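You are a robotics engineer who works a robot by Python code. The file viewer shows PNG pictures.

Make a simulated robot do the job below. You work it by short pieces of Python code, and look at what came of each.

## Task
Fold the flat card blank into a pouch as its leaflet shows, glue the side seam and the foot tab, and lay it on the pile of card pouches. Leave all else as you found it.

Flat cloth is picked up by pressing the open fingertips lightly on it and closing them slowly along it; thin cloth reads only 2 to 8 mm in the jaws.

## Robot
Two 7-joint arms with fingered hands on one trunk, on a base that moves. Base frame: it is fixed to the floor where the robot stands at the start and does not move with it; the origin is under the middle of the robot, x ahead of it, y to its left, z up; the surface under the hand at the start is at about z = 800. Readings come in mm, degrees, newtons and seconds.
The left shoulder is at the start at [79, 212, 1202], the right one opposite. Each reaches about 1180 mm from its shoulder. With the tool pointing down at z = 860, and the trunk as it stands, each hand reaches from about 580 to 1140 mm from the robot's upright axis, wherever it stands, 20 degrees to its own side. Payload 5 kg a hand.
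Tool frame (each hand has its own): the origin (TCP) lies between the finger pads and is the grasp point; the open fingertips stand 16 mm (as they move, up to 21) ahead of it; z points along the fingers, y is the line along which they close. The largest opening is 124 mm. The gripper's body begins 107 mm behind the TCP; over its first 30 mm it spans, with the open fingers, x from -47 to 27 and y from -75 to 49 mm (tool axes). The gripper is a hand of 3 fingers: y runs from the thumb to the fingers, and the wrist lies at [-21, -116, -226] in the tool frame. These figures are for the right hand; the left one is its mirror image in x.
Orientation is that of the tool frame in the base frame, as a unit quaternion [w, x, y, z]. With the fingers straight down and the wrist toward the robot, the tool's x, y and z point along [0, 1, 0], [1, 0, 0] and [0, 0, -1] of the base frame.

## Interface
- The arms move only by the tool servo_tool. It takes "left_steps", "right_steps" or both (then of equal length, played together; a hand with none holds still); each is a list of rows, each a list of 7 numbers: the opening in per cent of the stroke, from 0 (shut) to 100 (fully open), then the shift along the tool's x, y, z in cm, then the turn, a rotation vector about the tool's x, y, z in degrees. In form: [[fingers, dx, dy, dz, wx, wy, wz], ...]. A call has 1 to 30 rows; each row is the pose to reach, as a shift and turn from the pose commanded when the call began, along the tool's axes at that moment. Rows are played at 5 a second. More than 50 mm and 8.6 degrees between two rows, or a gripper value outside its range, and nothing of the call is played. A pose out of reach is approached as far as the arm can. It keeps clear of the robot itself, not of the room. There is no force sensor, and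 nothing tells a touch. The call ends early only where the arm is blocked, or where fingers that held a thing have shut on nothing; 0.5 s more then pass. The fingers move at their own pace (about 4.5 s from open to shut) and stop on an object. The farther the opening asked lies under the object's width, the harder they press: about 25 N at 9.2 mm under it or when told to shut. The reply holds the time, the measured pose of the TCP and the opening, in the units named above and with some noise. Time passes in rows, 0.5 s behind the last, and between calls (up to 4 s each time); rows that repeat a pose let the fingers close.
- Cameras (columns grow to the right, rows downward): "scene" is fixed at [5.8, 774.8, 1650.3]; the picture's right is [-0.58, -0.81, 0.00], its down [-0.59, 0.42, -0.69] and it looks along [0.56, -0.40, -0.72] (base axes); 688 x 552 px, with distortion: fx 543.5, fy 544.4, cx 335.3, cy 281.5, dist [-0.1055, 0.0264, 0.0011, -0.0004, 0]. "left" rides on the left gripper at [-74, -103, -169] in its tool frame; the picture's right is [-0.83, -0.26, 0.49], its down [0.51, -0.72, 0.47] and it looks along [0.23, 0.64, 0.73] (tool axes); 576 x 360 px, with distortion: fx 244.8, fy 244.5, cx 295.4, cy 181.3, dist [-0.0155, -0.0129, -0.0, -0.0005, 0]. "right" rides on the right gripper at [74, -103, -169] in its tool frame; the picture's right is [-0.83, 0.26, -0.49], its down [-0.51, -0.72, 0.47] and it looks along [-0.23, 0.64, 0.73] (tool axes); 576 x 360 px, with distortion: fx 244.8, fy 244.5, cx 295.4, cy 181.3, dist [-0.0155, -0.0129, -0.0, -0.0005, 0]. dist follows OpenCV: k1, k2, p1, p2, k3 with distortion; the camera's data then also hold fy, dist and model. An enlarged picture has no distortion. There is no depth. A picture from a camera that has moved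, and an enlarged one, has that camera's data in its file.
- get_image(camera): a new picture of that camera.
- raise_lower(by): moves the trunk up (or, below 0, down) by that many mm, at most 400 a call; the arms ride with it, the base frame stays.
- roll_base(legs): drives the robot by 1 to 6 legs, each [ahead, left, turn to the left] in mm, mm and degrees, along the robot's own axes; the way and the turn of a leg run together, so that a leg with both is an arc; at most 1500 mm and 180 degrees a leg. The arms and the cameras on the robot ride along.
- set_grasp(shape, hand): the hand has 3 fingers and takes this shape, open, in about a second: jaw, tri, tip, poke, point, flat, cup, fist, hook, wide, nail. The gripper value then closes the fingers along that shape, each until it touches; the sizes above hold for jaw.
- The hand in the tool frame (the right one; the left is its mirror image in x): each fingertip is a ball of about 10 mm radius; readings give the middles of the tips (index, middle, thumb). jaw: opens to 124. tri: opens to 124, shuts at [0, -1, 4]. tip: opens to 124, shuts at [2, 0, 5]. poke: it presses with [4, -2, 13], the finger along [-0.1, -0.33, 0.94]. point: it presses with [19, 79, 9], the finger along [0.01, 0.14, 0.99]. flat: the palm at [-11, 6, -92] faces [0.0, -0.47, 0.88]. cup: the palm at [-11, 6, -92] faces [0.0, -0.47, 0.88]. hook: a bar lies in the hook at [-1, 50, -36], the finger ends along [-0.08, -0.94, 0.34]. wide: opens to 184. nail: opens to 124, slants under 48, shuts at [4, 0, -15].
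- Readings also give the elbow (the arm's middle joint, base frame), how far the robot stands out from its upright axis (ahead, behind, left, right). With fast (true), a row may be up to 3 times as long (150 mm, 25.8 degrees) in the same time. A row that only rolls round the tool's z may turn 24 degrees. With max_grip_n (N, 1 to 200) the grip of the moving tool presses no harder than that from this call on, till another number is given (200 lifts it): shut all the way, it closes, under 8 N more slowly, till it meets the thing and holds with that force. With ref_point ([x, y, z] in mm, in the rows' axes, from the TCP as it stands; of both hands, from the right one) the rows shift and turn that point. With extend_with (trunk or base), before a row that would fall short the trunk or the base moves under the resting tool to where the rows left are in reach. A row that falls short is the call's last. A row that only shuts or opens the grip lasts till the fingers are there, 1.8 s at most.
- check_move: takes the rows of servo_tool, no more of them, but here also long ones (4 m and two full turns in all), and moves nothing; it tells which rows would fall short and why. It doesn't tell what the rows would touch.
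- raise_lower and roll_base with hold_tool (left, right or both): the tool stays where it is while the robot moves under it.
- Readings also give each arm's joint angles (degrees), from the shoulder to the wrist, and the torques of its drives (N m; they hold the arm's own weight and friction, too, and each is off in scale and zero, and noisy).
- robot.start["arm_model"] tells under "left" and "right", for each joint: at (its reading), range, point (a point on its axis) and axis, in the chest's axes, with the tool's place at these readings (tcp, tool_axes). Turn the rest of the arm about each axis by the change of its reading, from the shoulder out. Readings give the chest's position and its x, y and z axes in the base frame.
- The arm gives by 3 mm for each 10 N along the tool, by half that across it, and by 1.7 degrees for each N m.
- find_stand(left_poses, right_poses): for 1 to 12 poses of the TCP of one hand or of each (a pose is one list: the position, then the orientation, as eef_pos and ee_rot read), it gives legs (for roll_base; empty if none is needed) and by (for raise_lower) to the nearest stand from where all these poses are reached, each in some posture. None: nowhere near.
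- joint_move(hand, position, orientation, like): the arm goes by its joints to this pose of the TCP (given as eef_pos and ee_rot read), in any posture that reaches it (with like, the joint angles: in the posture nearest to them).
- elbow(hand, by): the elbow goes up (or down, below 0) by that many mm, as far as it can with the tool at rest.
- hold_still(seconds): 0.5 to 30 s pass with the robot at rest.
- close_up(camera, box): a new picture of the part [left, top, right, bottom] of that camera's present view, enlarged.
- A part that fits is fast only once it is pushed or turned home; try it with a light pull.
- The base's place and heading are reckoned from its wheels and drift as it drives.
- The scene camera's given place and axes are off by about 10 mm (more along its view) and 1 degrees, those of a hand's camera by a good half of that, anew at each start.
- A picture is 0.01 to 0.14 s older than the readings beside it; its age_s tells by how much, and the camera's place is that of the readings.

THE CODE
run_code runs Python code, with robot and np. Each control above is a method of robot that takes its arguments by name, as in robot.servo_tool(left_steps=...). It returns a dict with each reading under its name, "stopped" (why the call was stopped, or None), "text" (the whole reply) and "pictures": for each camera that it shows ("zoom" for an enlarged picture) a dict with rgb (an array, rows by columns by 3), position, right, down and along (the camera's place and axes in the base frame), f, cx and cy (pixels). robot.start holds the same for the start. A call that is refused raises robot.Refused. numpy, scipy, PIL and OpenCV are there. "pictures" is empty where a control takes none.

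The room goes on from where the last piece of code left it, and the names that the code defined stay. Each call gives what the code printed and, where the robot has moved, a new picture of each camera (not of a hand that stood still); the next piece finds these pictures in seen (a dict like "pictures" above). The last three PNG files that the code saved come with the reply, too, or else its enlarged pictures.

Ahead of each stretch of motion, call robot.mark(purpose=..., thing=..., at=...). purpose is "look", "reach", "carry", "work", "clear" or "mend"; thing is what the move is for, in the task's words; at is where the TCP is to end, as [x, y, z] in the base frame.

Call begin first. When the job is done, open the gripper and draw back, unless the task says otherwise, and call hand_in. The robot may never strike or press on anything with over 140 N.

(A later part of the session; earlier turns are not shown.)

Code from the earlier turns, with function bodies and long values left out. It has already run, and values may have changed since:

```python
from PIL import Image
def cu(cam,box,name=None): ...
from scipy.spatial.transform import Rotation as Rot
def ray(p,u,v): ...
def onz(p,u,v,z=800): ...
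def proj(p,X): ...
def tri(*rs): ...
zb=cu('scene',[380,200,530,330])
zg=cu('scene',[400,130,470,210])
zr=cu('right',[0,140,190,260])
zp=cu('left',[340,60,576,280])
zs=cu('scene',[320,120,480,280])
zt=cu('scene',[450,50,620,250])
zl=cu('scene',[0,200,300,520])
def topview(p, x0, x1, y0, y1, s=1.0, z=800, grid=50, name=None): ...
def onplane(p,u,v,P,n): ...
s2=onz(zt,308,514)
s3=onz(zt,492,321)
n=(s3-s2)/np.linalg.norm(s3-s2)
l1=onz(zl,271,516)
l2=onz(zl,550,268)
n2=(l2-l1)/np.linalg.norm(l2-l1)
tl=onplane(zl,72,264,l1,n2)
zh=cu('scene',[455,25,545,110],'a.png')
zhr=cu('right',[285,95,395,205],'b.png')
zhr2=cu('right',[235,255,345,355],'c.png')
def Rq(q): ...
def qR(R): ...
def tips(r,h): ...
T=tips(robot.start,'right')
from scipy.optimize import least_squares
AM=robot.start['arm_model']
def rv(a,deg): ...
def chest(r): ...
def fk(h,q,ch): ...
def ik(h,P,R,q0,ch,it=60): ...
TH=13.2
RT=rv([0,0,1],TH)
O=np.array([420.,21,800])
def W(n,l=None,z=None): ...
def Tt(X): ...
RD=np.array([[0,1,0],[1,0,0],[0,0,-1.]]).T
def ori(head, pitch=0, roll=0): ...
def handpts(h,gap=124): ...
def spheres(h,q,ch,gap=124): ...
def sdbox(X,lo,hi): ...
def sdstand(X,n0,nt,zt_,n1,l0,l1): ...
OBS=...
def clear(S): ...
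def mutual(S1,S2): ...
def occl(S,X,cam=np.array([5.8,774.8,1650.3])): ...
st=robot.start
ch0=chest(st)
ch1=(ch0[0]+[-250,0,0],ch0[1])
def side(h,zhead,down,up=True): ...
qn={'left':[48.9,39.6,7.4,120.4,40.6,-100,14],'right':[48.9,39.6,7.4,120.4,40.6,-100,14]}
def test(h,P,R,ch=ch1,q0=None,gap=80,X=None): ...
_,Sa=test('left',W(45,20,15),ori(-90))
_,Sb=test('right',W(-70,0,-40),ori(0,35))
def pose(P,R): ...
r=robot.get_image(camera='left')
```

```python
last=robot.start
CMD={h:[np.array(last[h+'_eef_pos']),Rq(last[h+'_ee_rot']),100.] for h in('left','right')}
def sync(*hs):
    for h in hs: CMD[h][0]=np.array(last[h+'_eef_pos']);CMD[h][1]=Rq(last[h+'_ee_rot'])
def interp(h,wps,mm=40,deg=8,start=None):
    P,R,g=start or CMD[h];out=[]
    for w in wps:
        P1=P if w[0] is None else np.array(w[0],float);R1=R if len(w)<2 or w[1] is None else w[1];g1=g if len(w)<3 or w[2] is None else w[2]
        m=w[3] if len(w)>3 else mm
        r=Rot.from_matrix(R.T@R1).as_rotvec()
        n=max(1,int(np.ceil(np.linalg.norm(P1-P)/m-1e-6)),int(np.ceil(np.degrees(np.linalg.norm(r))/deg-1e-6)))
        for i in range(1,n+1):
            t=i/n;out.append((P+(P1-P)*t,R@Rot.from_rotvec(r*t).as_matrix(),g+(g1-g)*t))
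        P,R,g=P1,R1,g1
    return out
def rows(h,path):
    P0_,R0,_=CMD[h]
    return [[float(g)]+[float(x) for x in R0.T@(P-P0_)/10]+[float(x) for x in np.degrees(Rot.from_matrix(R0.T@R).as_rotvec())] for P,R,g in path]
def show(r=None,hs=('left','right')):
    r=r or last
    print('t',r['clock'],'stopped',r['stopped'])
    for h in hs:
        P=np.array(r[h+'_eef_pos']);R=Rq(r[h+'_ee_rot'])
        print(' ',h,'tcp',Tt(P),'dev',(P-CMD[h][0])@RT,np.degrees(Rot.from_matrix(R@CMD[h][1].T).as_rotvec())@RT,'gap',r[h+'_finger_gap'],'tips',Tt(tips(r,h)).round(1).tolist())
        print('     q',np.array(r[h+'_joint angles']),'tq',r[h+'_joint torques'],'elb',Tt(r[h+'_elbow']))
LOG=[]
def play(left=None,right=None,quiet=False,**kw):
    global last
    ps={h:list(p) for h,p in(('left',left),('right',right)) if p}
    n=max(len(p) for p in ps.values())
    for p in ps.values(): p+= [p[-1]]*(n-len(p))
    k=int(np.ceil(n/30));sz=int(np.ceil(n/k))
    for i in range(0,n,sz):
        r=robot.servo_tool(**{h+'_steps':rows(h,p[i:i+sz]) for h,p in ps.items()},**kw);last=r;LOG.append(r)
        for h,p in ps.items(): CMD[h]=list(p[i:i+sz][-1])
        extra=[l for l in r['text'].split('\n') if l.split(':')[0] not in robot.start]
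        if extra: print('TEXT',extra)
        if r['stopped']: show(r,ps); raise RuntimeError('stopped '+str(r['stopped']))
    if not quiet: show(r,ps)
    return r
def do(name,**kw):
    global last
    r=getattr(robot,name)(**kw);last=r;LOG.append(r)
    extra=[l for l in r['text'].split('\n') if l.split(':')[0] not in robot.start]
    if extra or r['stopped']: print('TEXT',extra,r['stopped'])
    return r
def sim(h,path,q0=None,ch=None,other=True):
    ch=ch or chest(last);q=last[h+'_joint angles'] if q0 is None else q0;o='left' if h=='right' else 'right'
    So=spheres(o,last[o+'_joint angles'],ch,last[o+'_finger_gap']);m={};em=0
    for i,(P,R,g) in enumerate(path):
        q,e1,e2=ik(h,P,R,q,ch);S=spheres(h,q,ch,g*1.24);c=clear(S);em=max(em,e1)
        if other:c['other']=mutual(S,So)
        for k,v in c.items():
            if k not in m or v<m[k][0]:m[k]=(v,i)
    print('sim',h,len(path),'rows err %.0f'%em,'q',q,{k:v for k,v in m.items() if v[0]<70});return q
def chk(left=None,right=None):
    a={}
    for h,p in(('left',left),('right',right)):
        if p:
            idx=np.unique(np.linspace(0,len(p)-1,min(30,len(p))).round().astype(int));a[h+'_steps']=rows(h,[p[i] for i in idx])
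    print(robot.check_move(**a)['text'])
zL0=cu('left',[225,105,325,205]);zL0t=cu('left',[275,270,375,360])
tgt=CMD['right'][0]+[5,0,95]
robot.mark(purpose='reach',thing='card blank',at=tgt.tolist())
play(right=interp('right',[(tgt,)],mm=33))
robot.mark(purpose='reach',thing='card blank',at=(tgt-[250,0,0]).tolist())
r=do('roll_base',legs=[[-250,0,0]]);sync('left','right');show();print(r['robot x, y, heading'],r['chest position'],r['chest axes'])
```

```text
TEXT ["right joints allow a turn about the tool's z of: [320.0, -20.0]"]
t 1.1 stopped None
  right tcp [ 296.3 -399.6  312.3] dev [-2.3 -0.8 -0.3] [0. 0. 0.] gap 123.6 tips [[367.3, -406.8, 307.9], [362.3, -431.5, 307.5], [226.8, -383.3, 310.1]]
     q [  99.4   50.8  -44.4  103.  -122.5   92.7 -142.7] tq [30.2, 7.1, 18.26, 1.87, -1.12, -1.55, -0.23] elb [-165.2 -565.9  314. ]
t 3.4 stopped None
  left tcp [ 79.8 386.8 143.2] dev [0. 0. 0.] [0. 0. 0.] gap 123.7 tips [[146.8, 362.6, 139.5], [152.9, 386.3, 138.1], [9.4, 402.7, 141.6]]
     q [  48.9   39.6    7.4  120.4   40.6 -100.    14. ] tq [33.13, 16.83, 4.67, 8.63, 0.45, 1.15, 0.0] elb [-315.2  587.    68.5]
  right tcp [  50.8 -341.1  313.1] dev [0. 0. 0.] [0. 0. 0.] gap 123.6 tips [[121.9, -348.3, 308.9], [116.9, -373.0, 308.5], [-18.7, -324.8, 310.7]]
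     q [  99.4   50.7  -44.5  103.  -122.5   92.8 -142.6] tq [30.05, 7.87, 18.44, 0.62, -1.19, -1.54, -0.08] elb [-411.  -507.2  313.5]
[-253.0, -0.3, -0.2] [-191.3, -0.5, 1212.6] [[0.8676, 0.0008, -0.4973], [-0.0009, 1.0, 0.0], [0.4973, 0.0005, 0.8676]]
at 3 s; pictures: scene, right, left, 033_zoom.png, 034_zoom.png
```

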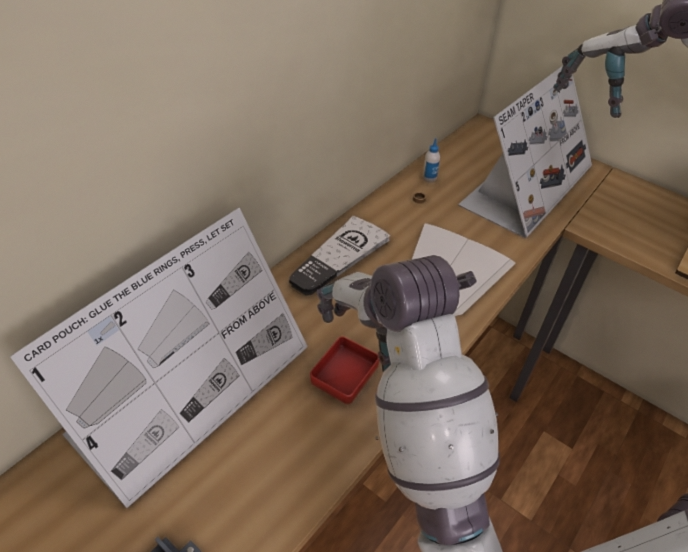

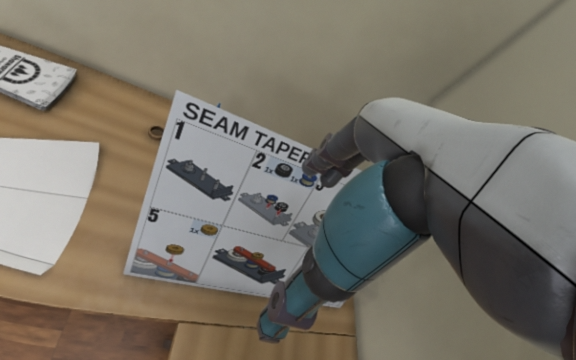

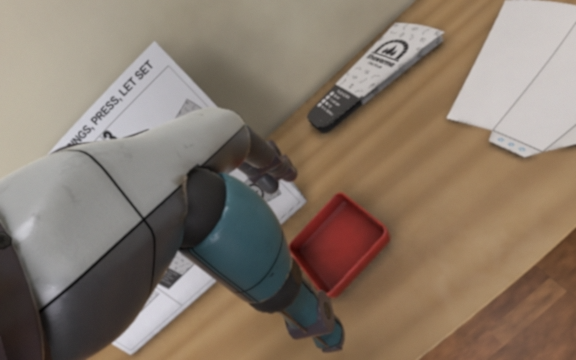

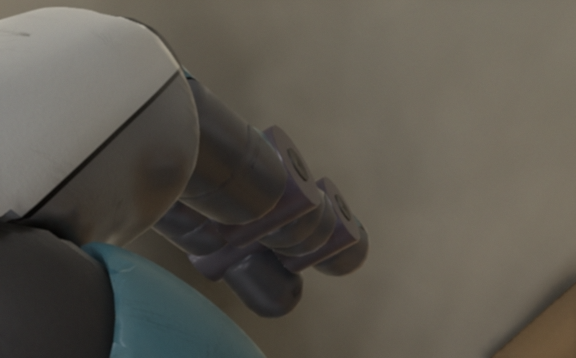

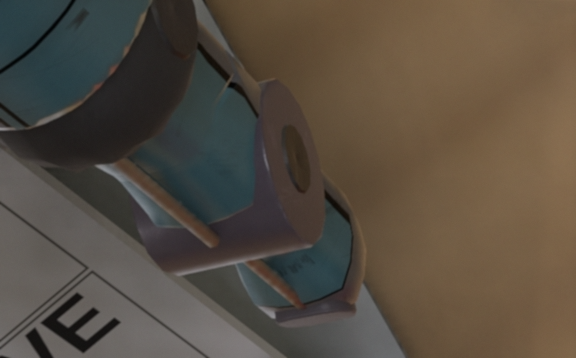

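```python
PIC={}
def snap(key,cam,box=None,name=None):
    p=cu(cam,box) if box is not None else robot.get_image(camera=cam)['pictures'][cam]
    p=dict(p);p['cam']=cam;p['read']=last;p['epoch']=1;PIC[key]=p
    if name: Image.fromarray(p['rgb']).save(name)
    return p
def mont(keys,name,cols=2):
    ims=[PIC[k]['rgb'] for k in keys];H=max(i.shape[0] for i in ims);Wd=max(i.shape[1] for i in ims)
    M=np.zeros((H*int(np.ceil(len(ims)/cols)),Wd*cols,3),np.uint8)
    for j,i in enumerate(ims): M[j//cols*H:j//cols*H+i.shape[0],j%cols*Wd:j%cols*Wd+i.shape[1]]=i
    Image.fromarray(M).save(name)
for k,p,c in[('zb',zb,'scene'),('zg',zg,'scene'),('zr',zr,'right'),('zp',zp,'left'),('zs',zs,'scene'),('zt',zt,'scene'),('zl',zl,'scene'),('zh',zh,'scene'),('zhr',zhr,'right'),('zhr2',zhr2,'right'),('zL0',zL0,'left'),('zL0t',zL0t,'left')]:
    p=dict(p);p['cam']=c;p['read']=robot.start;p['epoch']=0;PIC[k]=p
snap('L1a','left',[430,85,576,176],'a.png');snap('L1b','left',[300,0,530,144],'b.png');snap('R1a','right',[0,50,240,290],'c.png')
```

```text
at 3 s; pictures: a.png, b.png, c.png
```

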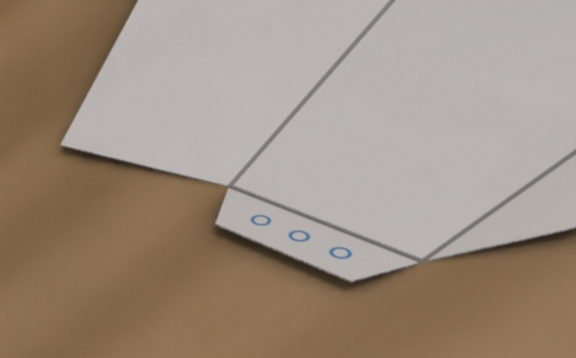

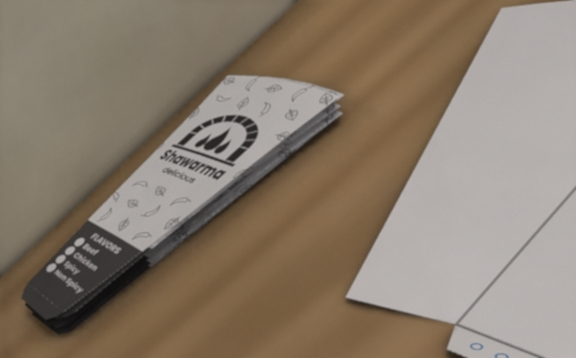

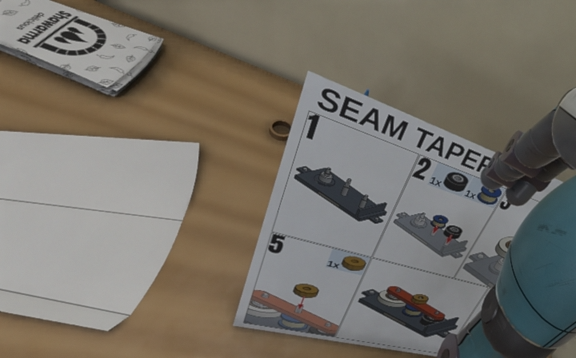

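```python
snap('S1a','scene',[540,40,640,120],'a.png');snap('S1b','scene',[280,210,400,330],'b.png');snap('R1b','right',[0,250,260,360],'c.png')
print(proj(PIC['S1a'],tips(last,'right')));print(proj(PIC['S1b'],tips(last,'left')));print(proj(zL0,tips(robot.start,'left')),proj(zL0t,tips(robot.start,'left')))
```

```text
[[166.2 330.5]
 [209.3 311.5]
 [546.4 481.9]]
[[380.6 488.1]
 [326.7 519.1]
 [613.2 755.7]]
[[311.3 230.6]
 [246.  274.1]
 [443.1 780.3]] [[ 117.8 -390.4]
 [  47.1 -343.3]
 [ 260.4  204.2]]
at 3 s; pictures: a.png, b.png, c.png
```

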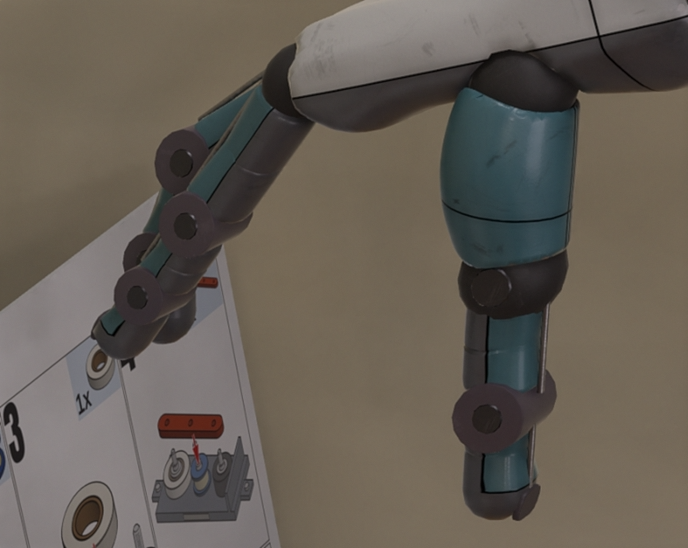

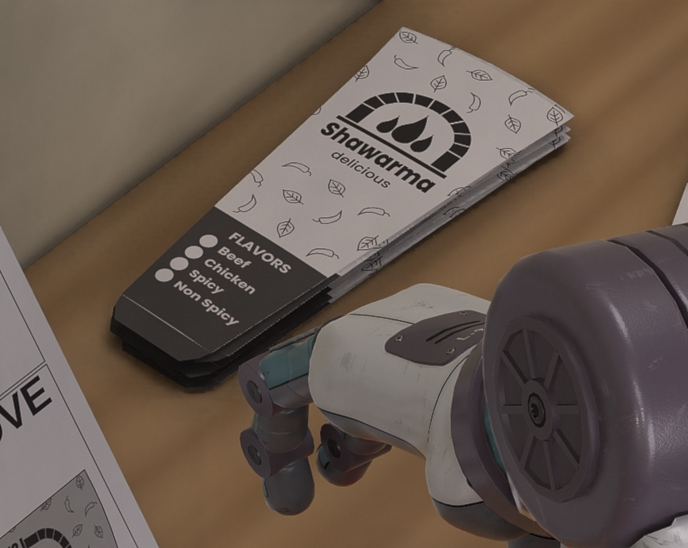

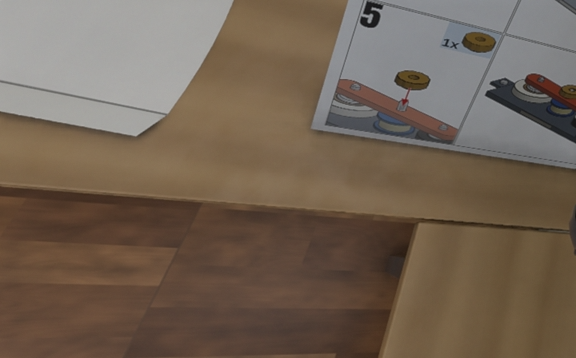

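```python
OB={'zb':dict(A=(213,101),B=(395,167),C=(575,250),D=(598,266),E=(372,480),F=(311,494),G=(279,503),H=(206,463),I=(210,440),J=(105,399),r1=(230,463),r2=(250,475),r3=(272,486)),
'L1a':dict(J=(61,146),I=(229,186),H=(216,223),G=(352,281),F=(423,261),r1=(260.5,220),r2=(299,236),r3=(340.5,253)),
'L1b':dict(A=(501,8),J=(346,297),pc1=(226,75),pc2=(344,95),d1=(79,242),d4=(51,268)),
'R1a':dict(A=(199,143),B=(184,220),C=(131,315),D=(109,331),tTL=(307,71),pc1=(164,39),pc2=(117,91),tip=(367,90)),
'R1b':dict(C=(166,114),D=(136,136),tBL=(311,128)),
'S1b':dict(pc1=(403,27),pc2=(574,114),d1=(208,241),d4=(164,275),left1=(290,490),left0=(343,462)),
'zp':dict(pc1=(360,45),pc2=(535,93),d1=(214,217),d4=(185,242)),
'zt':dict(tTL=(228,195),tBL=(309,513)),
'zg':dict(tip=(348,59),ring=(236,453)),'zr':dict(tip=(423,77),ring=(137,198)),
'zh':dict(right0=(156,384),right1=(196,373)),'S1a':dict(right0=(124,333),right1=(170,317),right2=(494,490)),
'zhr':dict(right1=(252,273),right0=(193,235)),'zL0':dict(left1=(272,287),left0=(337,245)),'zhr2':dict(right2=(229,247)),'zL0t':dict(left2=(305,250))}
CAMS=['scene','left','right'];CAL={c:np.zeros(6) for c in CAMS};EP=np.zeros(3);PT={}
def ep0(X,e): return (X-[300,0,0])@rv([0,0,1],e[2]).T+[300+e[0],e[1],0]
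def fix(p,cal=None,e=None):
    cal=cal or CAL;e=EP if e is None else e;c=cal[p['cam']]
    R=np.array([p['right'],p['down'],p['along']]).T;pos=np.array(p['position'])+R@c[:3];R=R@Rot.from_rotvec(np.radians(c[3:])).as_matrix()
    if p['epoch']==0 and p['cam']!='scene': pos=ep0(pos,e);R=rv([0,0,1],e[2])@R
    q=dict(p);q.update(position=pos,right=R[:,0],down=R[:,1],along=R[:,2]);return q
def F_(k): return fix(PIC[k])
FLAT=['B','C','F','I']
def istip(n): return n[:-1] in('left','right')
def BA(verbose=True):
    global EP,ZT
    names=sorted({n for o in OB.values() for n in o if not istip(n)})
    X0=[]
    for n in names:
        k=[k for k in OB if n in OB[k]][0];X0.append(PT.get(n,onz(F_(k),*OB[k][n])))
    x0=np.r_[np.concatenate([CAL[c] for c in CAMS]),EP,800,np.ravel(X0)]
    def res(x,lab=None):
        cal={c:x[6*i:6*i+6] for i,c in enumerate(CAMS)};e=x[18:21];X=dict(zip(names,x[22:].reshape(-1,3)));out=[]
        for k,o in OB.items():
            p=fix(PIC[k],cal,e)
            for n,uv in o.items():
                if istip(n):
                    Y=tips(p['read'],n[:-1])[int(n[-1])]
                    if p['epoch']==0:Y=ep0(Y,e)
                    s=0.9
                else: Y=X[n];s=0.4
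                d=np.linalg.norm(Y-p['position']);sig=np.hypot(1.0,s*p['f']/d)
                rr=(proj(p,Y)[0]-uv)/sig;out+=list(rr)
                if lab is not None and np.abs(rr).max()>2: lab.append((k,n,rr.round(1).tolist()))
        out+=list(cal['scene']/[10,10,20,1,1,1])+list(cal['left']/[5,5,8,.6,.6,.6])+list(cal['right']/[5,5,8,.6,.6,.6])+list(e/[5,5,.4])
        out+=[(X[n][2]-x[21])/.3 for n in FLAT]+[(x[21]-800)/5]+[(X[n][2]-803)/300 for n in names]
        return np.array(out)
    s=least_squares(res,x0,loss='soft_l1');x=s.x;lab=[];res(x,lab)
    for i,c in enumerate(CAMS):CAL[c]=x[6*i:6*i+6]
    EP=x[18:21];ZT=x[21];PT.update(zip(names,x[22:].reshape(-1,3)))
    sd=np.sqrt(np.diag(np.linalg.inv(s.jac.T@s.jac)))
    print('cost',s.cost,'n',len(s.fun),'outl',lab);print({c:CAL[c].round(2).tolist() for c in CAMS},EP,'ZT',ZT,sd[21])
    if verbose:
        for n,d in zip(names,sd[22:].reshape(-1,3)):
            if verbose is True or n in verbose: print(n,Tt(PT[n]),d)
BA()
print([Tt(onz(F_('R1b'),*uv,ZT)) for uv in[(0,186),(200,201),(400,218)]],[Tt(onz(F_('zb'),*uv,ZT)) for uv in[(688,265),(440,548)]])
```

```text
cost 15.835495256794285 n 177 outl []
{'scene': [4.52, 15.23, -3.91, 0.32, 0.53, -0.68], 'left': [-6.13, -5.42, 5.09, -0.28, -0.4, -0.26], 'right': [1.52, 3.68, 6.54, -0.21, -0.42, -0.18]} [-1.9 -1.7  0.1] ZT 797.6768219362338 1.9346378431546667
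A [252.4 -76.8   6.1] [2.1 1.4 1.9]
B [ 147.6 -107.9   -2.4] [1.9 1.5 1.9]
C [  37.3 -113.9   -2.3] [1.6 1.5 1.9]
D [  20.2 -106.6    1.8] [1.5 1.5 2. ]
E [ 29.3 108.3   3. ] [154.3 230.8 300. ]
F [ 48.7 132.   -2.3] [1.2 1.2 2. ]
G [ 56.1 149.5   0.5] [2.5 3.1 5.2]
H [ 97.9 151.5  -0.1] [2.8 2.8 5. ]
I [106.1 135.7  -2.3] [1.4 1.1 2. ]
J [160.3 151.8   1.8] [2.7 1.8 3.6]
d1 [354.2 218.9  18.5] [2.4 1.  2.2]
d4 [353.5 250.   18.6] [2.4 1.  2.1]
pc1 [391.5  29.   16.1] [2.7 1.4 2.1]
pc2 [282.   23.1  14.6] [2.2 1.3 1.9]
r1 [ 88.7 144.2   0.8] [3.1 3.2 5.5]
r2 [ 77.7 141.8  -2. ] [3.  3.4 5.7]
r3 [ 64.5 143.1   1.1] [2.8 3.4 5.7]
ring [ 321.5 -152.8   10.3] [2.4 1.3 1.6]
tBL [  43.3 -204.8    3. ] [1.7 1.6 2.2]
tTL [ 192.4 -202.5  263.4] [1.3 1.2 1.5]
tip [ 354.6 -247.7  123.7] [2.  1.2 1.1]
[array([-17.3, -58.9,  -2.3]), array([ -13.9, -159.4,   -2.3]), array([ -10.7, -291.4,   -2.3])] [array([ -14.7, -145.2,   -2.3]), array([-16.6, 118.9,  -2.3])]
at 3 s; pictures: none, as the robot has not moved
```

```python
OBS.update({'table':lambda X:sdbox(X,[-16,-640,-35],[440,1500,-2]),'side':lambda X:sdbox(X,[-900,-640,-35],[0,-295,0]),'wall':lambda X:440-X[:,0],
 'taper':lambda X:sdstand(X,42,190,265,238,-610,-200),'leaf':lambda X:sdstand(X,210,340,290,420,392,810),'tray':lambda X:sdbox(X,[60,300,0],[190,430,40]),'ring':lambda X:sdbox(X,[302,-172,0],[341,-133,12])})
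def at_tip(P,R,t): return np.array(P)-R@np.array(t,float)
RF=np.array([-3.4,71.2,4.5])
Rfold=ori(0,42);Ppre=at_tip(W(-105,5,-10),Rfold,RF)
ch=chest(last)
q1,e1,e2=ik('right',Ppre,Rfold,[25,15,-25,125,-10,-45,20],ch,200);print(q1,e1,e2,Tt(fk('right',q1,ch)[2][3]))
q0=np.array(last['right_joint angles'])
for t in np.linspace(0,1,11):
    q=q0+(q1-q0)*t;print(round(t,1),Tt(fk('right',q,ch)[0]),{k:v for k,v in clear(spheres('right',q,ch)).items() if v<120})
Rhold=ori(-90)@rv([0,1,0],3.0)@rv([1,0,0],-1.0)
print(np.array(last['left_fingertips'])@Rhold.T@RT)
pl=interp('left',[(W(98,25,85),Rhold)],mm=35,deg=7.5);sim('left',pl);chk(left=pl)
```

```text
[  3.4   9.7 -25.5 131.9 -31.2 -28.2  27.6] 0.0019226134992733493 0.0012272247442392395 [-823.2 -113.5  -36.5]
0.0 [  50.4 -341.6  312.9] {'wallR': 72, 'taper': 69}
0.1 [  61.6 -203.5  244.9] {'wallR': 95, 'taper': 24}
0.2 [ 43.7 -79.3 214. ] {'taper': 43}
0.3 [ 15.7  11.9 215.8] {'side': 66, 'taper': 83}
0.4 [ -6.5  60.6 233.1] {'side': 9}
0.5 [-16.3  69.7 242.9] {'side': -40}
0.6 [-18.6  51.9 227.3] {'table': 107, 'side': -71}
0.7 [-25.1  24.4 179.7] {'table': 111, 'side': -23}
0.8 [-47.8   2.9 106.7] {'table': 74, 'side': 26}
0.9 [-93.2  -3.1  23.3] {'table': 71, 'side': 73}
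1.0 [-160.9    8.4  -54.3] {'table': 77}
[[ -8.4 -70.8  -2.9]
 [ 16.2 -71.4  -3. ]
 [ -0.2  72.2  -2.9]]
sim left 11 rows err 0 q [ 71.2  19.5 -24.   95.4  62.1 -94.3 -39.1] {'tray': (67, 4)}
every row is in reach
left fingertips at the last pose, as now bent (base frame): [[517.0, -4.0, 882.0], [541.0, 2.0, 883.0], [493.0, 138.0, 882.0]]
at 3 s; pictures: scene
```

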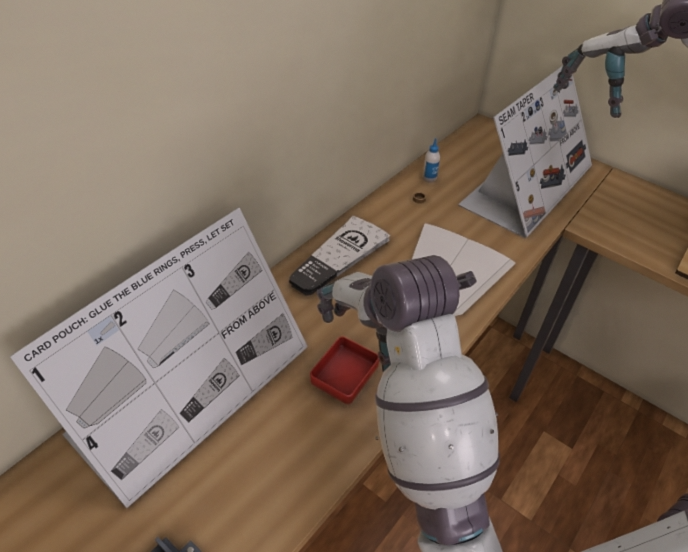

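```python
rng=np.random.default_rng(0)
def nulls(h,P,R,ch,N=60,gap=124):
    rg=np.array(AM[h]['range']);out=[]
    for i in range(N):
        q,e1,e2=ik(h,P,R,rng.uniform(rg[:,0],rg[:,1])*.8,ch,80)
        if e1<1 and e2<.5 and not any(np.abs(q-o).max()<12 for o in out): out.append(q)
    out.sort(key=lambda q:(q[4]>0,fk(h,q,ch)[2][3][2]))
    for q in out: print(q,'elb',Tt(fk(h,q,ch)[2][3]),{k:v for k,v in clear(spheres(h,q,ch,gap)).items() if v<100})
    return out
_=nulls('right',at_tip(W(-25,5,0),Rfold,RF),Rfold,ch,50)
snap('S1c','scene',[540,160,688,330],'a.png')
```

```text
[ 19.5  16.1 -33.  126.2 -33.9 -38.4  40.2] elb [-709.7 -190.4  -60.2] {'table': -2, 'side': 47}
[  9.7  -4.3 -18.3 126.2  -9.6 -28.9  -0.9] elb [-748.9  -16.   -56.3] {'table': -2}
[ 34.7  31.6 -51.8 126.2 -42.  -52.4  64.9] elb [-625.9 -325.2  -16.3] {'table': -2, 'side': -76}
[   5.3  -23.    -7.8  126.2 -161.5   30.6  137. ] elb [-733.7  128.9  -11. ] {'table': -2}
[ 45.3  37.1 -63.9 126.2 -42.8 -59.8  74.7] elb [-571.9 -375.    20.3] {'table': -2, 'side': -39}
[ 60.5  40.8 -80.9 126.2 -41.8 -68.8  85.6] elb [-500.4 -415.6   74.2] {'table': -2, 'side': 11}
[ 75.9  40.9 -98.  126.2 -39.5 -76.9  95.5] elb [-430.2 -432.7  132. ] {'table': -2, 'side': 38}
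[  91.3   37.3 -115.2  126.2  -35.4  -85.1  106.2] elb [-356.3 -427.2  198.2] {'table': -2, 'side': 75}
[  13.3    5.   -24.3  126.2  157.4   31.9 -160.6] elb [-739.1  -94.1  -64.8] {'table': -2}
[  21.9   19.5  -36.2  126.2  143.6   40.9 -134.2] elb [-696.7 -219.6  -55. ] {'table': -2, 'side': 17}
[  6.4 -16.7 -11.2 126.2   9.9 -28.9 -29.7] elb [-743.7   82.9  -30. ] {'table': -2}
[  5.3 -23.   -7.8 126.2  18.5 -30.6 -43. ] elb [-733.7  128.7  -11.2] {'table': -2}
[ 56.7  40.3 -76.7 126.2 137.8  66.7 -96.9] elb [-517.7 -408.1   60.6] {'table': -2, 'side': 0}
[  86.2   39.  -109.5  126.2  143.    82.4  -77.5] elb [-381.5 -431.9  174.9] {'table': -2, 'side': 61}
at 3 s; pictures: a.png
```

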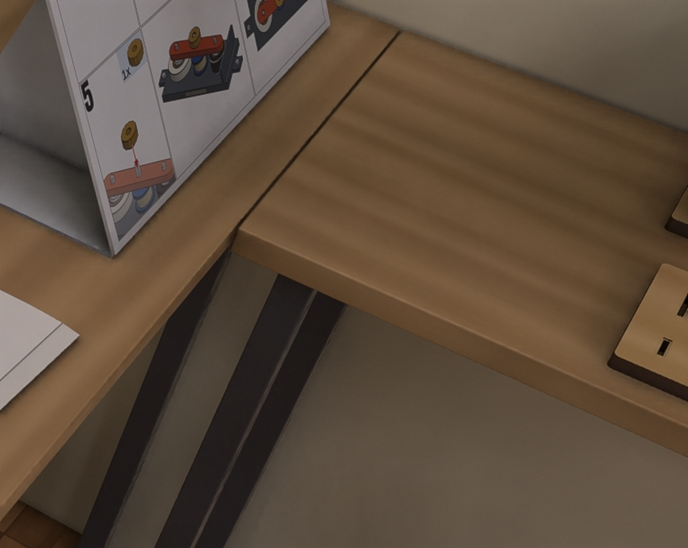

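```python
Rhold=ori(90)@rv([0,1,0],-1.0)@rv([1,0,0],-0.9)
print(np.array(last['right_fingertips'])@Rhold.T@RT)
N1=nulls('right',W(40,13,12),Rhold,ch,40)
print();N2=nulls('right',at_tip(W(200,-55,10),ori(22,-25),RF),ori(22,-25),ch,40)
pr=interp('right',[(W(98,5,100),Rhold)],mm=35,deg=7.5);sim('right',pr);chk(right=pr)
```

```text
[[ -9.1  70.9  -3.3]
 [ 16.1  71.7  -3.3]
 [  0.1 -71.4  -3.4]]
[ 80.3  22.4 -50.9  88.7 -98.2  83.1 126.8] elb [-312.6 -326.6  131.9] {'table': -1, 'side': 71, 'taper': 46}
[ 90.4  27.9 -67.   88.6 -87.4  71.6 127.4] elb [-297.1 -369.4  199.6] {'table': -1, 'taper': 46}
[  64.2   -2.7  -14.3   88.6   48.3 -112.2  -66.7] elb [-333.3 -128.8   28.5] {'table': -1, 'taper': 46}
[ 72.9  15.2 -37.5  88.6  71.5 -93.6 -55.7] elb [-323.7 -270.4   80.9] {'table': -1, 'side': 24, 'taper': 46}
[ 91.7  28.4 -69.   88.6  94.  -70.2 -52.7] elb [-295.1 -373.1  208.2] {'table': -1, 'taper': 46}
[100.   30.3 -81.4  88.6 102.1 -62.3 -54. ] elb [-282.5 -389.1  261.7] {'table': -1, 'taper': 46}
[ 129.1   24.1 -124.9   88.6  143.4  -38.   -74. ] elb [-235.2 -357.1  454.4] {'table': 0, 'taper': 46}
[ 136.1   18.4 -137.1   88.7  164.   -33.8  -88.3] elb [-221.7 -318.5  506.7] {'table': -1, 'taper': 46}
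[ 141.1   12.3 -147.    88.6    4.8   33.    76.4] elb [-211.3 -274.2  545.4] {'table': -1, 'taper': 46}

[  77.5   -2.8  -17.7   74.  -164.   108.4  166.8] elb [-257.5 -143.2  106.4] {'table': 0, 'taper': 45, 'ring': 96}
[  76.3  -23.    11.1   74.   -19.1 -107.8  -36.1] elb [-253.8    5.7  122.9] {'table': 0, 'taper': 51, 'ring': 96}
[  91.    16.3  -53.1   74.  -127.4   94.1 -172. ] elb [-246.6 -290.4  196.3] {'table': 0, 'taper': 50, 'ring': 96}
[ 100.6   21.1  -70.8   74.  -113.4   84.4 -166.4] elb [-237.9 -327.9  263.2] {'table': 0, 'taper': 51, 'ring': 96}
[ 113.3   22.9  -92.4   74.   -98.    72.1 -162.9] elb [-226.3 -342.9  349.3] {'table': 0, 'taper': 51, 'ring': 96}
[  77.1   -4.1  -15.9   74.    13.8 -108.8  -14.6] elb [-257.6 -133.6  104.7] {'table': 0, 'taper': 46, 'ring': 96}
[ 75.9 -21.2   8.4  74.  164.  108.4 145.9] elb [-254.6   -6.9  117.8] {'table': 0, 'taper': 51, 'ring': 96}
[  84.1    9.7  -38.3   74.    39.  -101.3    0.9] elb [-252.7 -240.   148.2] {'table': 0, 'side': 98, 'taper': 48, 'ring': 96}
[ 95.   18.7 -60.7  74.   58.9 -90.   10.7] elb [-243.  -309.5  224.2] {'table': 0, 'taper': 51, 'ring': 96}
[109.4  22.8 -85.9  74.   77.4 -75.9  16.4] elb [-229.8 -341.7  323.1] {'table': 0, 'taper': 51, 'ring': 96}
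[ 119.3   22.1 -102.6   74.    89.4  -66.1   17.6] elb [-220.6 -339.1  390.7] {'table': 0, 'taper': 51, 'ring': 96}
[ 141.3    7.4 -145.9   74.   133.3  -40.     5. ] elb [-197.9 -235.7  549.4] {'table': 0, 'taper': 51, 'ring': 96}
sim right 14 rows err 56 q [  94.8   19.3  -56.8   77.5  -90.    82.5 -172. ] {'taper': (16, 4)}
right hand would fall short: row 6, 7, 8, 9, 10, 11, 12, 13, 14 (row 6: joint 7 at its end (1 is at the shoulder); short by 4.0 mm and 1.0 degrees; another posture of the arm reaches the last pose; with extend_with the robot looks for a place from which the rows are in reach)
right fingertips at the last pose, as now bent (base frame): [[489.0, 114.0, 896.0], [513.0, 121.0, 895.0], [531.0, -23.0, 896.0]]
at 3 s; pictures: scene
```

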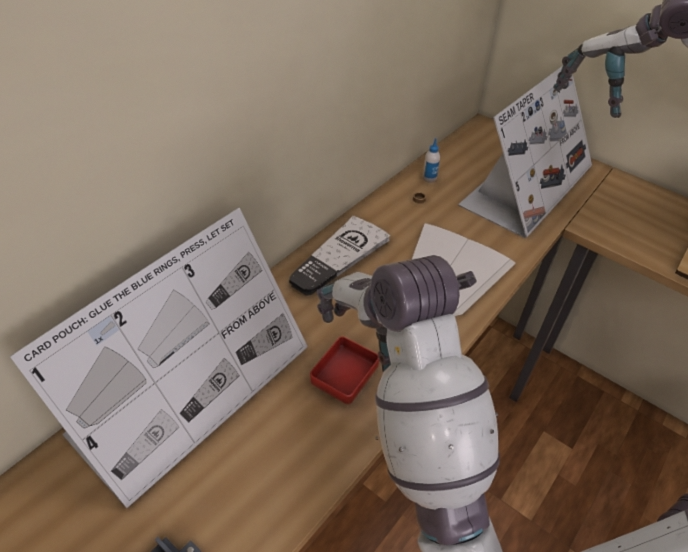

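```python
Ph=W(90,10,110)
for seed in([100,25,-65,85,88,-75,-50],[100,25,-65,85,-92,75,130]):
    q1,e1,e2=ik('right',Ph,Rhold,seed,ch,200);print(q1,e1,e2,Tt(fk('right',q1,ch)[2][3]))
    SL=spheres('left',last['left_joint angles'],ch)
    for t in np.linspace(0,1,11):
        q=q0+(q1-q0)*t;S=spheres('right',q,ch);print(round(t,1),Tt(fk('right',q,ch)[0]),{k:v for k,v in clear(S).items() if v<120},mutual(S,SL))
LF=np.array([3.75,71,4.4]);Rfold=ori(0,42)
pl=interp('left',[(W(-90,280,100),ori(-6,18)),(at_tip(W(-100,40,-15),Rfold,LF),Rfold)],mm=40,deg=7.5);sim('left',pl);chk(left=pl)
```

```text
[ 98.1  24.  -64.2  81.9  96.7 -78.2 -52.4] 0.04136973024401219 0.0028606296894274678 [-255.9 -348.6  250.6]
0.0 [  50.4 -341.6  312.9] {'wallR': 72, 'taper': 69} 283
0.1 [  73.2 -198.7  327.7] {'wallR': 84, 'taper': 52} 283
0.2 [ 76.3 -90.3 396.3] {'wallR': 97} 283
0.3 [ 90.7 -45.1 490.4] {'wallR': 111} 283
0.4 [137.1 -61.6 563.6] {} 283
0.5 [ 211.6 -111.1  574.4] {} 283
0.6 [ 286.4 -153.8  507.6] {'wall': 98, 'taper': 112} 283
0.7 [ 324.6 -158.7  382.9] {'wall': 75, 'taper': 48} 283
0.8 [ 300.3 -118.8  245.3] {'wall': 103, 'taper': 14} 283
0.9 [213.2 -52.  144.1] {'taper': 55} 283
1.0 [ 90.  10. 110.] {'table': 96, 'taper': 58} 253
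[ 98.1  24.  -64.2  81.9 -83.2  78.2 127.6] 0.040873467403008124 0.002798936714221737 [-255.9 -348.6  250.7]
0.0 [  50.4 -341.6  312.9] {'wallR': 72, 'taper': 69} 283
0.1 [  77.3 -287.5  296.9] {'wallR': 84, 'taper': 39} 283
0.2 [ 104.8 -241.5  285.5] {'wallR': 97, 'taper': 14} 283
0.3 [ 131.1 -204.9  273.6] {'wallR': 111, 'taper': -5} 283
0.4 [ 153.2 -176.7  257. ] {'taper': -19} 283
0.5 [ 167.6 -153.6  233.8] {'taper': 0} 283
0.6 [ 171.5 -131.5  204.6] {'taper': 22} 283
0.7 [ 163.6 -106.1  173. ] {'table': 112, 'taper': 27} 283
0.8 [144.8 -74.7 143.7] {'table': 101, 'taper': 48} 283
0.9 [118.5 -35.8 121.7] {'table': 97, 'taper': 58} 283
1.0 [ 90.  10. 110.] {'table': 96, 'taper': 58} 253
sim left 14 rows err 76 q [  6.1   4.4 -36.3 126.8 -73.7 -52.   61.3] {'table': (6, 7), 'tray': (42, 5)}
left hand would fall short: row 5, 6, 7, 8, 9, 10, 11, 12, 13, 14 (row 5: joint 4 at its end (1 is at the shoulder); short by 28.0 mm and 3.0 degrees; another posture of the arm reaches the last pose; with extend_with the robot looks for a place from which the rows are in reach)
left fingertips at the last pose, as now bent (base frame): [[316.0, 24.0, 786.0], [311.0, 49.0, 785.0], [209.0, 9.0, 692.0]]
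at 3 s; pictures: scene
```

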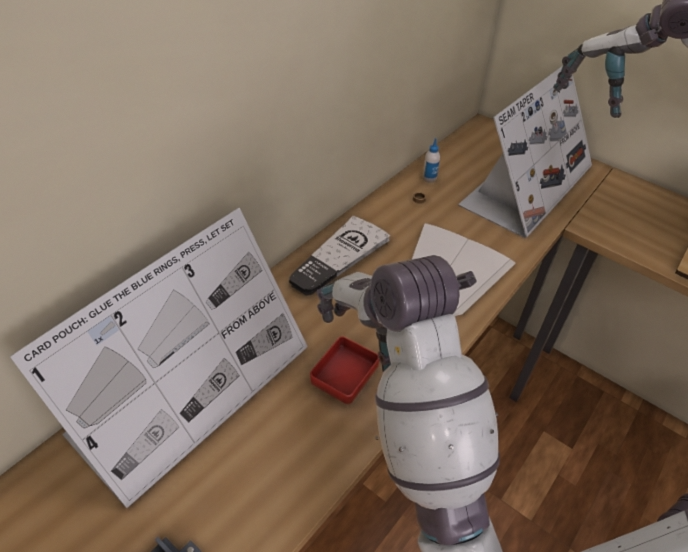

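```python
pr=interp('right',[(W(10,-130,270),ori(-10))],mm=45);qa=sim('right',pr);chk(right=pr)
Ph=W(30,20,190);Rh1=ori(55)
q1,e1,e2=ik('right',Ph,Rh1,[100,25,-65,95,78,-75,-20],ch,200);print(q1,e1,e2,Tt(fk('right',q1,ch)[2][3]))
for t in np.linspace(0,1,11):
    q=qa+(q1-qa)*t;S=spheres('right',q,ch);print(round(t,1),Tt(fk('right',q,ch)[0]),{k:v for k,v in clear(S).items() if v<120},mutual(S,SL))
pl=interp('left',[(W(-10,230,105),ori(-8,32)),(W(-70,120,45),ori(-3,42)),(at_tip(W(-85,25,-10),Rfold,LF),Rfold)],mm=40,deg=7.5);sim('left',pl);chk(left=pl)
```

```text
sim right 5 rows err 0 q [  98.4   38.8  -51.3  118.5 -129.1  102.2 -123.2] {}
every row is in reach
right fingertips at the last pose, as now bent (base frame): [[530.0, -91.0, 1065.0], [532.0, -116.0, 1064.0], [388.0, -108.0, 1067.0]]
[ 98.8  31.9 -61.4 105.9  77.4 -73.7  -1.1] 0.000581604507366853 0.00014255613995707545 [-292.3 -402.7  267.3]
0.0 [  10. -130.  270.] {'taper': 83} 283
0.1 [-13.5  -7.8 280.1] {} 283
0.2 [-50.4  87.  342.5] {} 206
0.3 [-65.6 133.  439.9] {} 160
0.4 [-36.4 128.2 534.1] {} 200
0.5 [ 34.7  89.2 583.8] {} 251
0.6 [120.6  41.8 564.7] {} 283
0.7 [182.8   8.5 481.2] {} 283
0.8 [190.4  -0.8 363.7] {} 283
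0.9 [134.1   8.5 254.7] {} 279
1.0 [ 30.  20. 190.] {} 258
sim left 13 rows err 0 q [  5.   -2.3 -32.7 125.5 -73.7 -46.2  56.8] {'table': (41, 10)}
every row is in reach
left fingertips at the last pose, as now bent (base frame): [[334.0, 13.0, 791.0], [329.0, 38.0, 790.0], [227.0, -3.0, 697.0]]
at 3 s; pictures: scene
```

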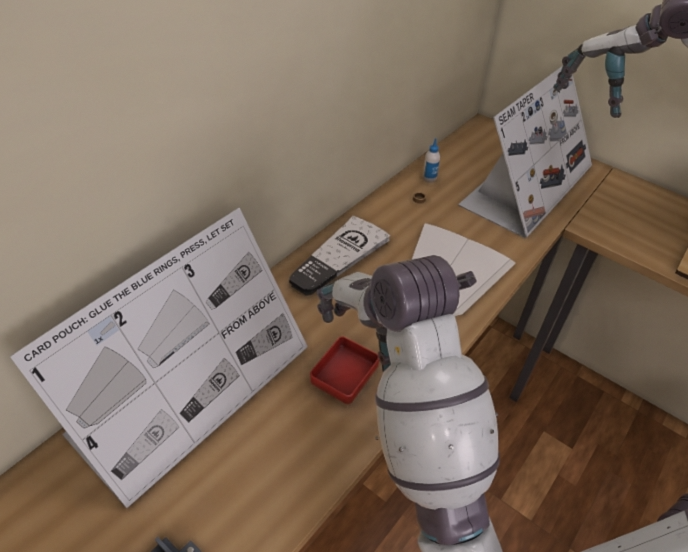

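```python
robot.mark(purpose='reach',thing='card blank',at=Ph.tolist())
play(right=pr)
snap('R2a','right',[0,60,300,360],'a.png')
try:
    r=do('joint_move',hand='right',position=Ph.tolist(),orientation=qR(Rh1),like=[float(x) for x in q1]);CMD['right'][:2]=[Ph,Rh1];show()
except robot.Refused as e: print('refused',e)
```

```text
TEXT ["right joints allow a turn about the tool's z of: [300.0, -40.0]"]
t 5.5 stopped None
  right tcp [   7.4 -129.   271.2] dev [-2.6  1.   1.2] [-0.1 -0.1  0.3] gap 123.6 tips [[78.8, -131.9, 267.0], [75.3, -156.9, 266.6], [-62.9, -117.0, 268.8]]
     q [  98.9   39.1  -51.6  118.9 -128.6  102.2 -123. ] tq [29.39, 4.31, 16.74, -0.32, -1.69, -0.99, -0.2] elb [-330.9 -449.6  280.5]
t 12.7 stopped None
  left tcp [ 79.8 386.5 141.9] dev [-0.1 -0.3 -1.3] [0. 0. 0.] gap 123.7 tips [[146.7, 362.3, 138.2], [152.8, 386.0, 136.8], [9.3, 402.4, 140.3]]
     q [  48.9   39.6    7.4  120.4   40.6 -100.    14. ] tq [33.31, 16.93, 4.97, 8.14, 0.4, 1.01, -0.06] elb [-315.2  587.    68.5]
  right tcp [ 30.5  18.9 190.1] dev [ 0.5 -1.1  0.1] [0.  0.  0.1] gap 123.7 tips [[63.5, 82.3, 185.8], [84.6, 68.5, 185.4], [-10.3, -39.6, 187.8]]
     q [ 97.4  31.2 -59.3 105.9  76.5 -75.3  -1.5] tq [30.97, 3.22, 19.14, 2.87, 0.22, 0.94, -0.14] elb [-293.6 -398.2  256. ]
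at 13 s; pictures: scene, right, a.png
```

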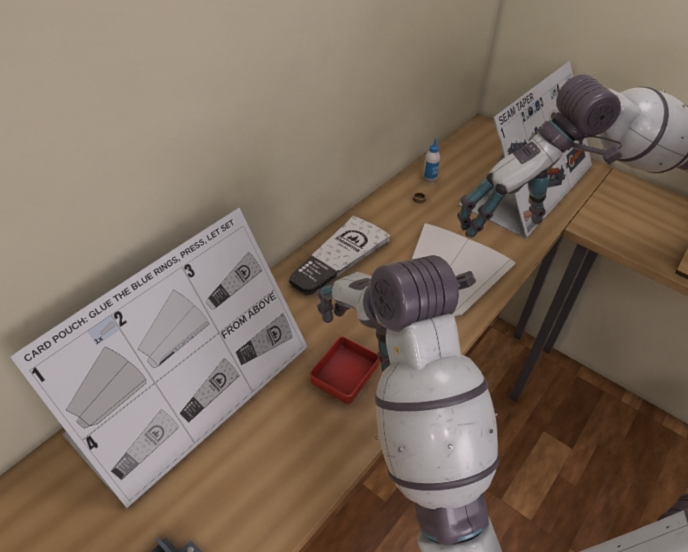

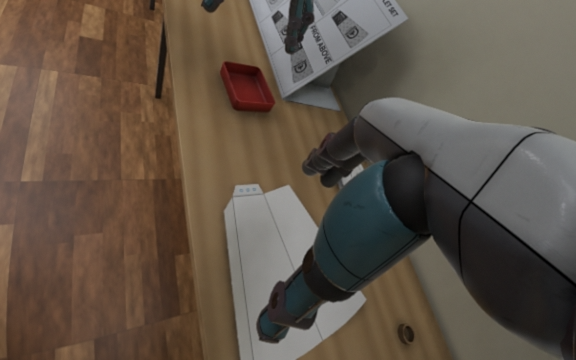

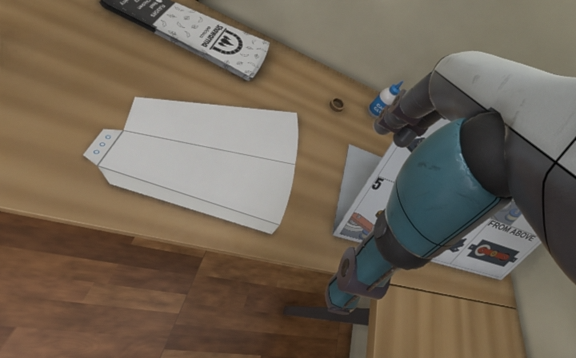

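```python
snap('R3a','right',[175,165,305,246],'a.png');snap('R3b','right',[300,270,440,358])
pr=interp('right',[(W(98,13,70),Rhold)],mm=13,deg=7.5);sim('right',pr)
robot.mark(purpose='reach',thing='card blank',at=W(98,13,12).tolist())
play(left=pl,right=pr)
snap('R4a','right',[200,60,420,200],'b.png');snap('S4a','scene',[380,180,560,380],'c.png')
```

```text
sim right 11 rows err 0 q [ 94.3  22.2 -62.1  79.6  93.2 -78.4 -54.8] {'table': (56, 10), 'taper': (43, 10)}
TEXT ["left joints allow a turn about the tool's z of: [320.0, -20.0]", "right joints allow a turn about the tool's z of: [210.0, -120.0]"]
t 15.9 stopped None
  left tcp [-142.7   17.7  -50.8] dev [-2.  -3.6  3.4] [-0. -0.  0.] gap 124.0 tips [[-87.7, 9.2, -6.2], [-86.1, 33.8, -6.6], [-195.3, 17.2, -100.3]]
     q [ 16.5  11.6 -45.  125.7 -69.5 -64.9  63.9] tq [5.83, -2.62, -1.71, 16.49, -0.88, 0.69, 0.09] elb [-603.   409.   -64.2]
  right tcp [97.4 12.6 70. ] dev [-0.6 -0.4  0. ] [0.  0.1 0.1] gap 123.7 tips [[88.2, 83.4, 66.7], [113.4, 84.3, 66.7], [97.7, -58.8, 66.5]]
     q [ 94.   22.  -61.5  79.3  92.9 -78.9 -55. ] tq [35.44, 3.59, 17.54, 6.07, 1.21, 0.2, -0.12] elb [-258.4 -329.7  220.4]
at 16 s; pictures: scene, right, left, a.png, b.png, c.png
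```

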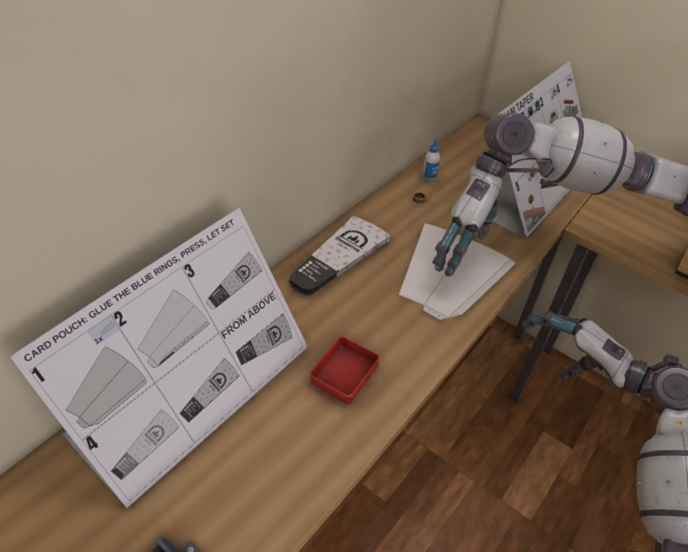

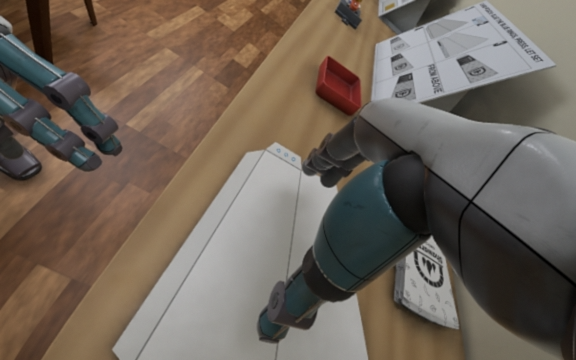

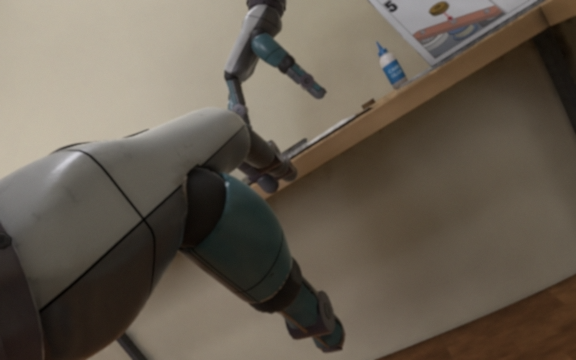

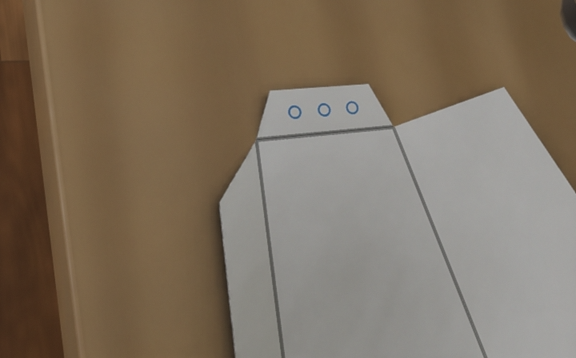

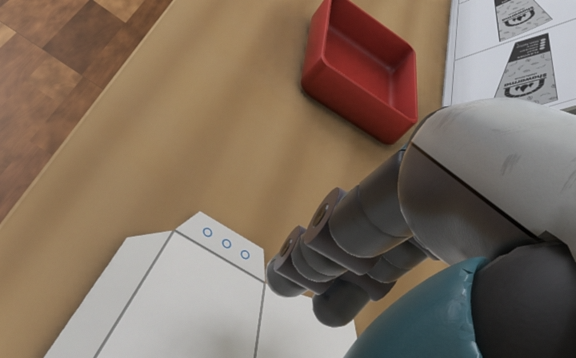

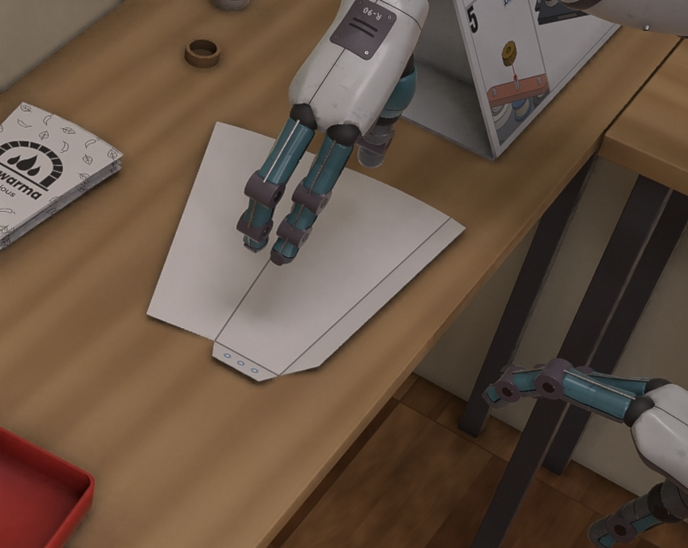

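```python
snap('L4a','left',[270,30,430,180],'a.png');snap('R4b','right',[30,100,150,190],'b.png');snap('R4c','right',[20,240,200,360],'c.png')
print(proj(F_('L4a'),tips(last,'right')),proj(F_('L4a'),[PT[k] for k in['tip','A','D','C','ring']]));print(proj(F_('R4b'),tips(last,'left')))
print(PIC['L4a']['position'],last['pictures']['left']['position'])
```

```text
[[ 46.1 266.6]
 [ 55.7 265. ]
 [210.5 156. ]] [[349.6  31.2]
 [267.8 219.4]
 [336.7 190.5]
 [346.7 191.2]
 [326.5 176.3]]
[[266.  239.3]
 [357.9 177.6]
 [-64.2 193.3]]
Traceback (most recent call last):
  File "code22", line 4, in <module>
    print(PIC['L4a']['position'],last['pictures']['left']['position'])
                                 ~~~~~~~~~~~~~~~~^^^^^^^^
KeyError: 'left'
at 16 s; pictures: a.png, b.png, c.png
```

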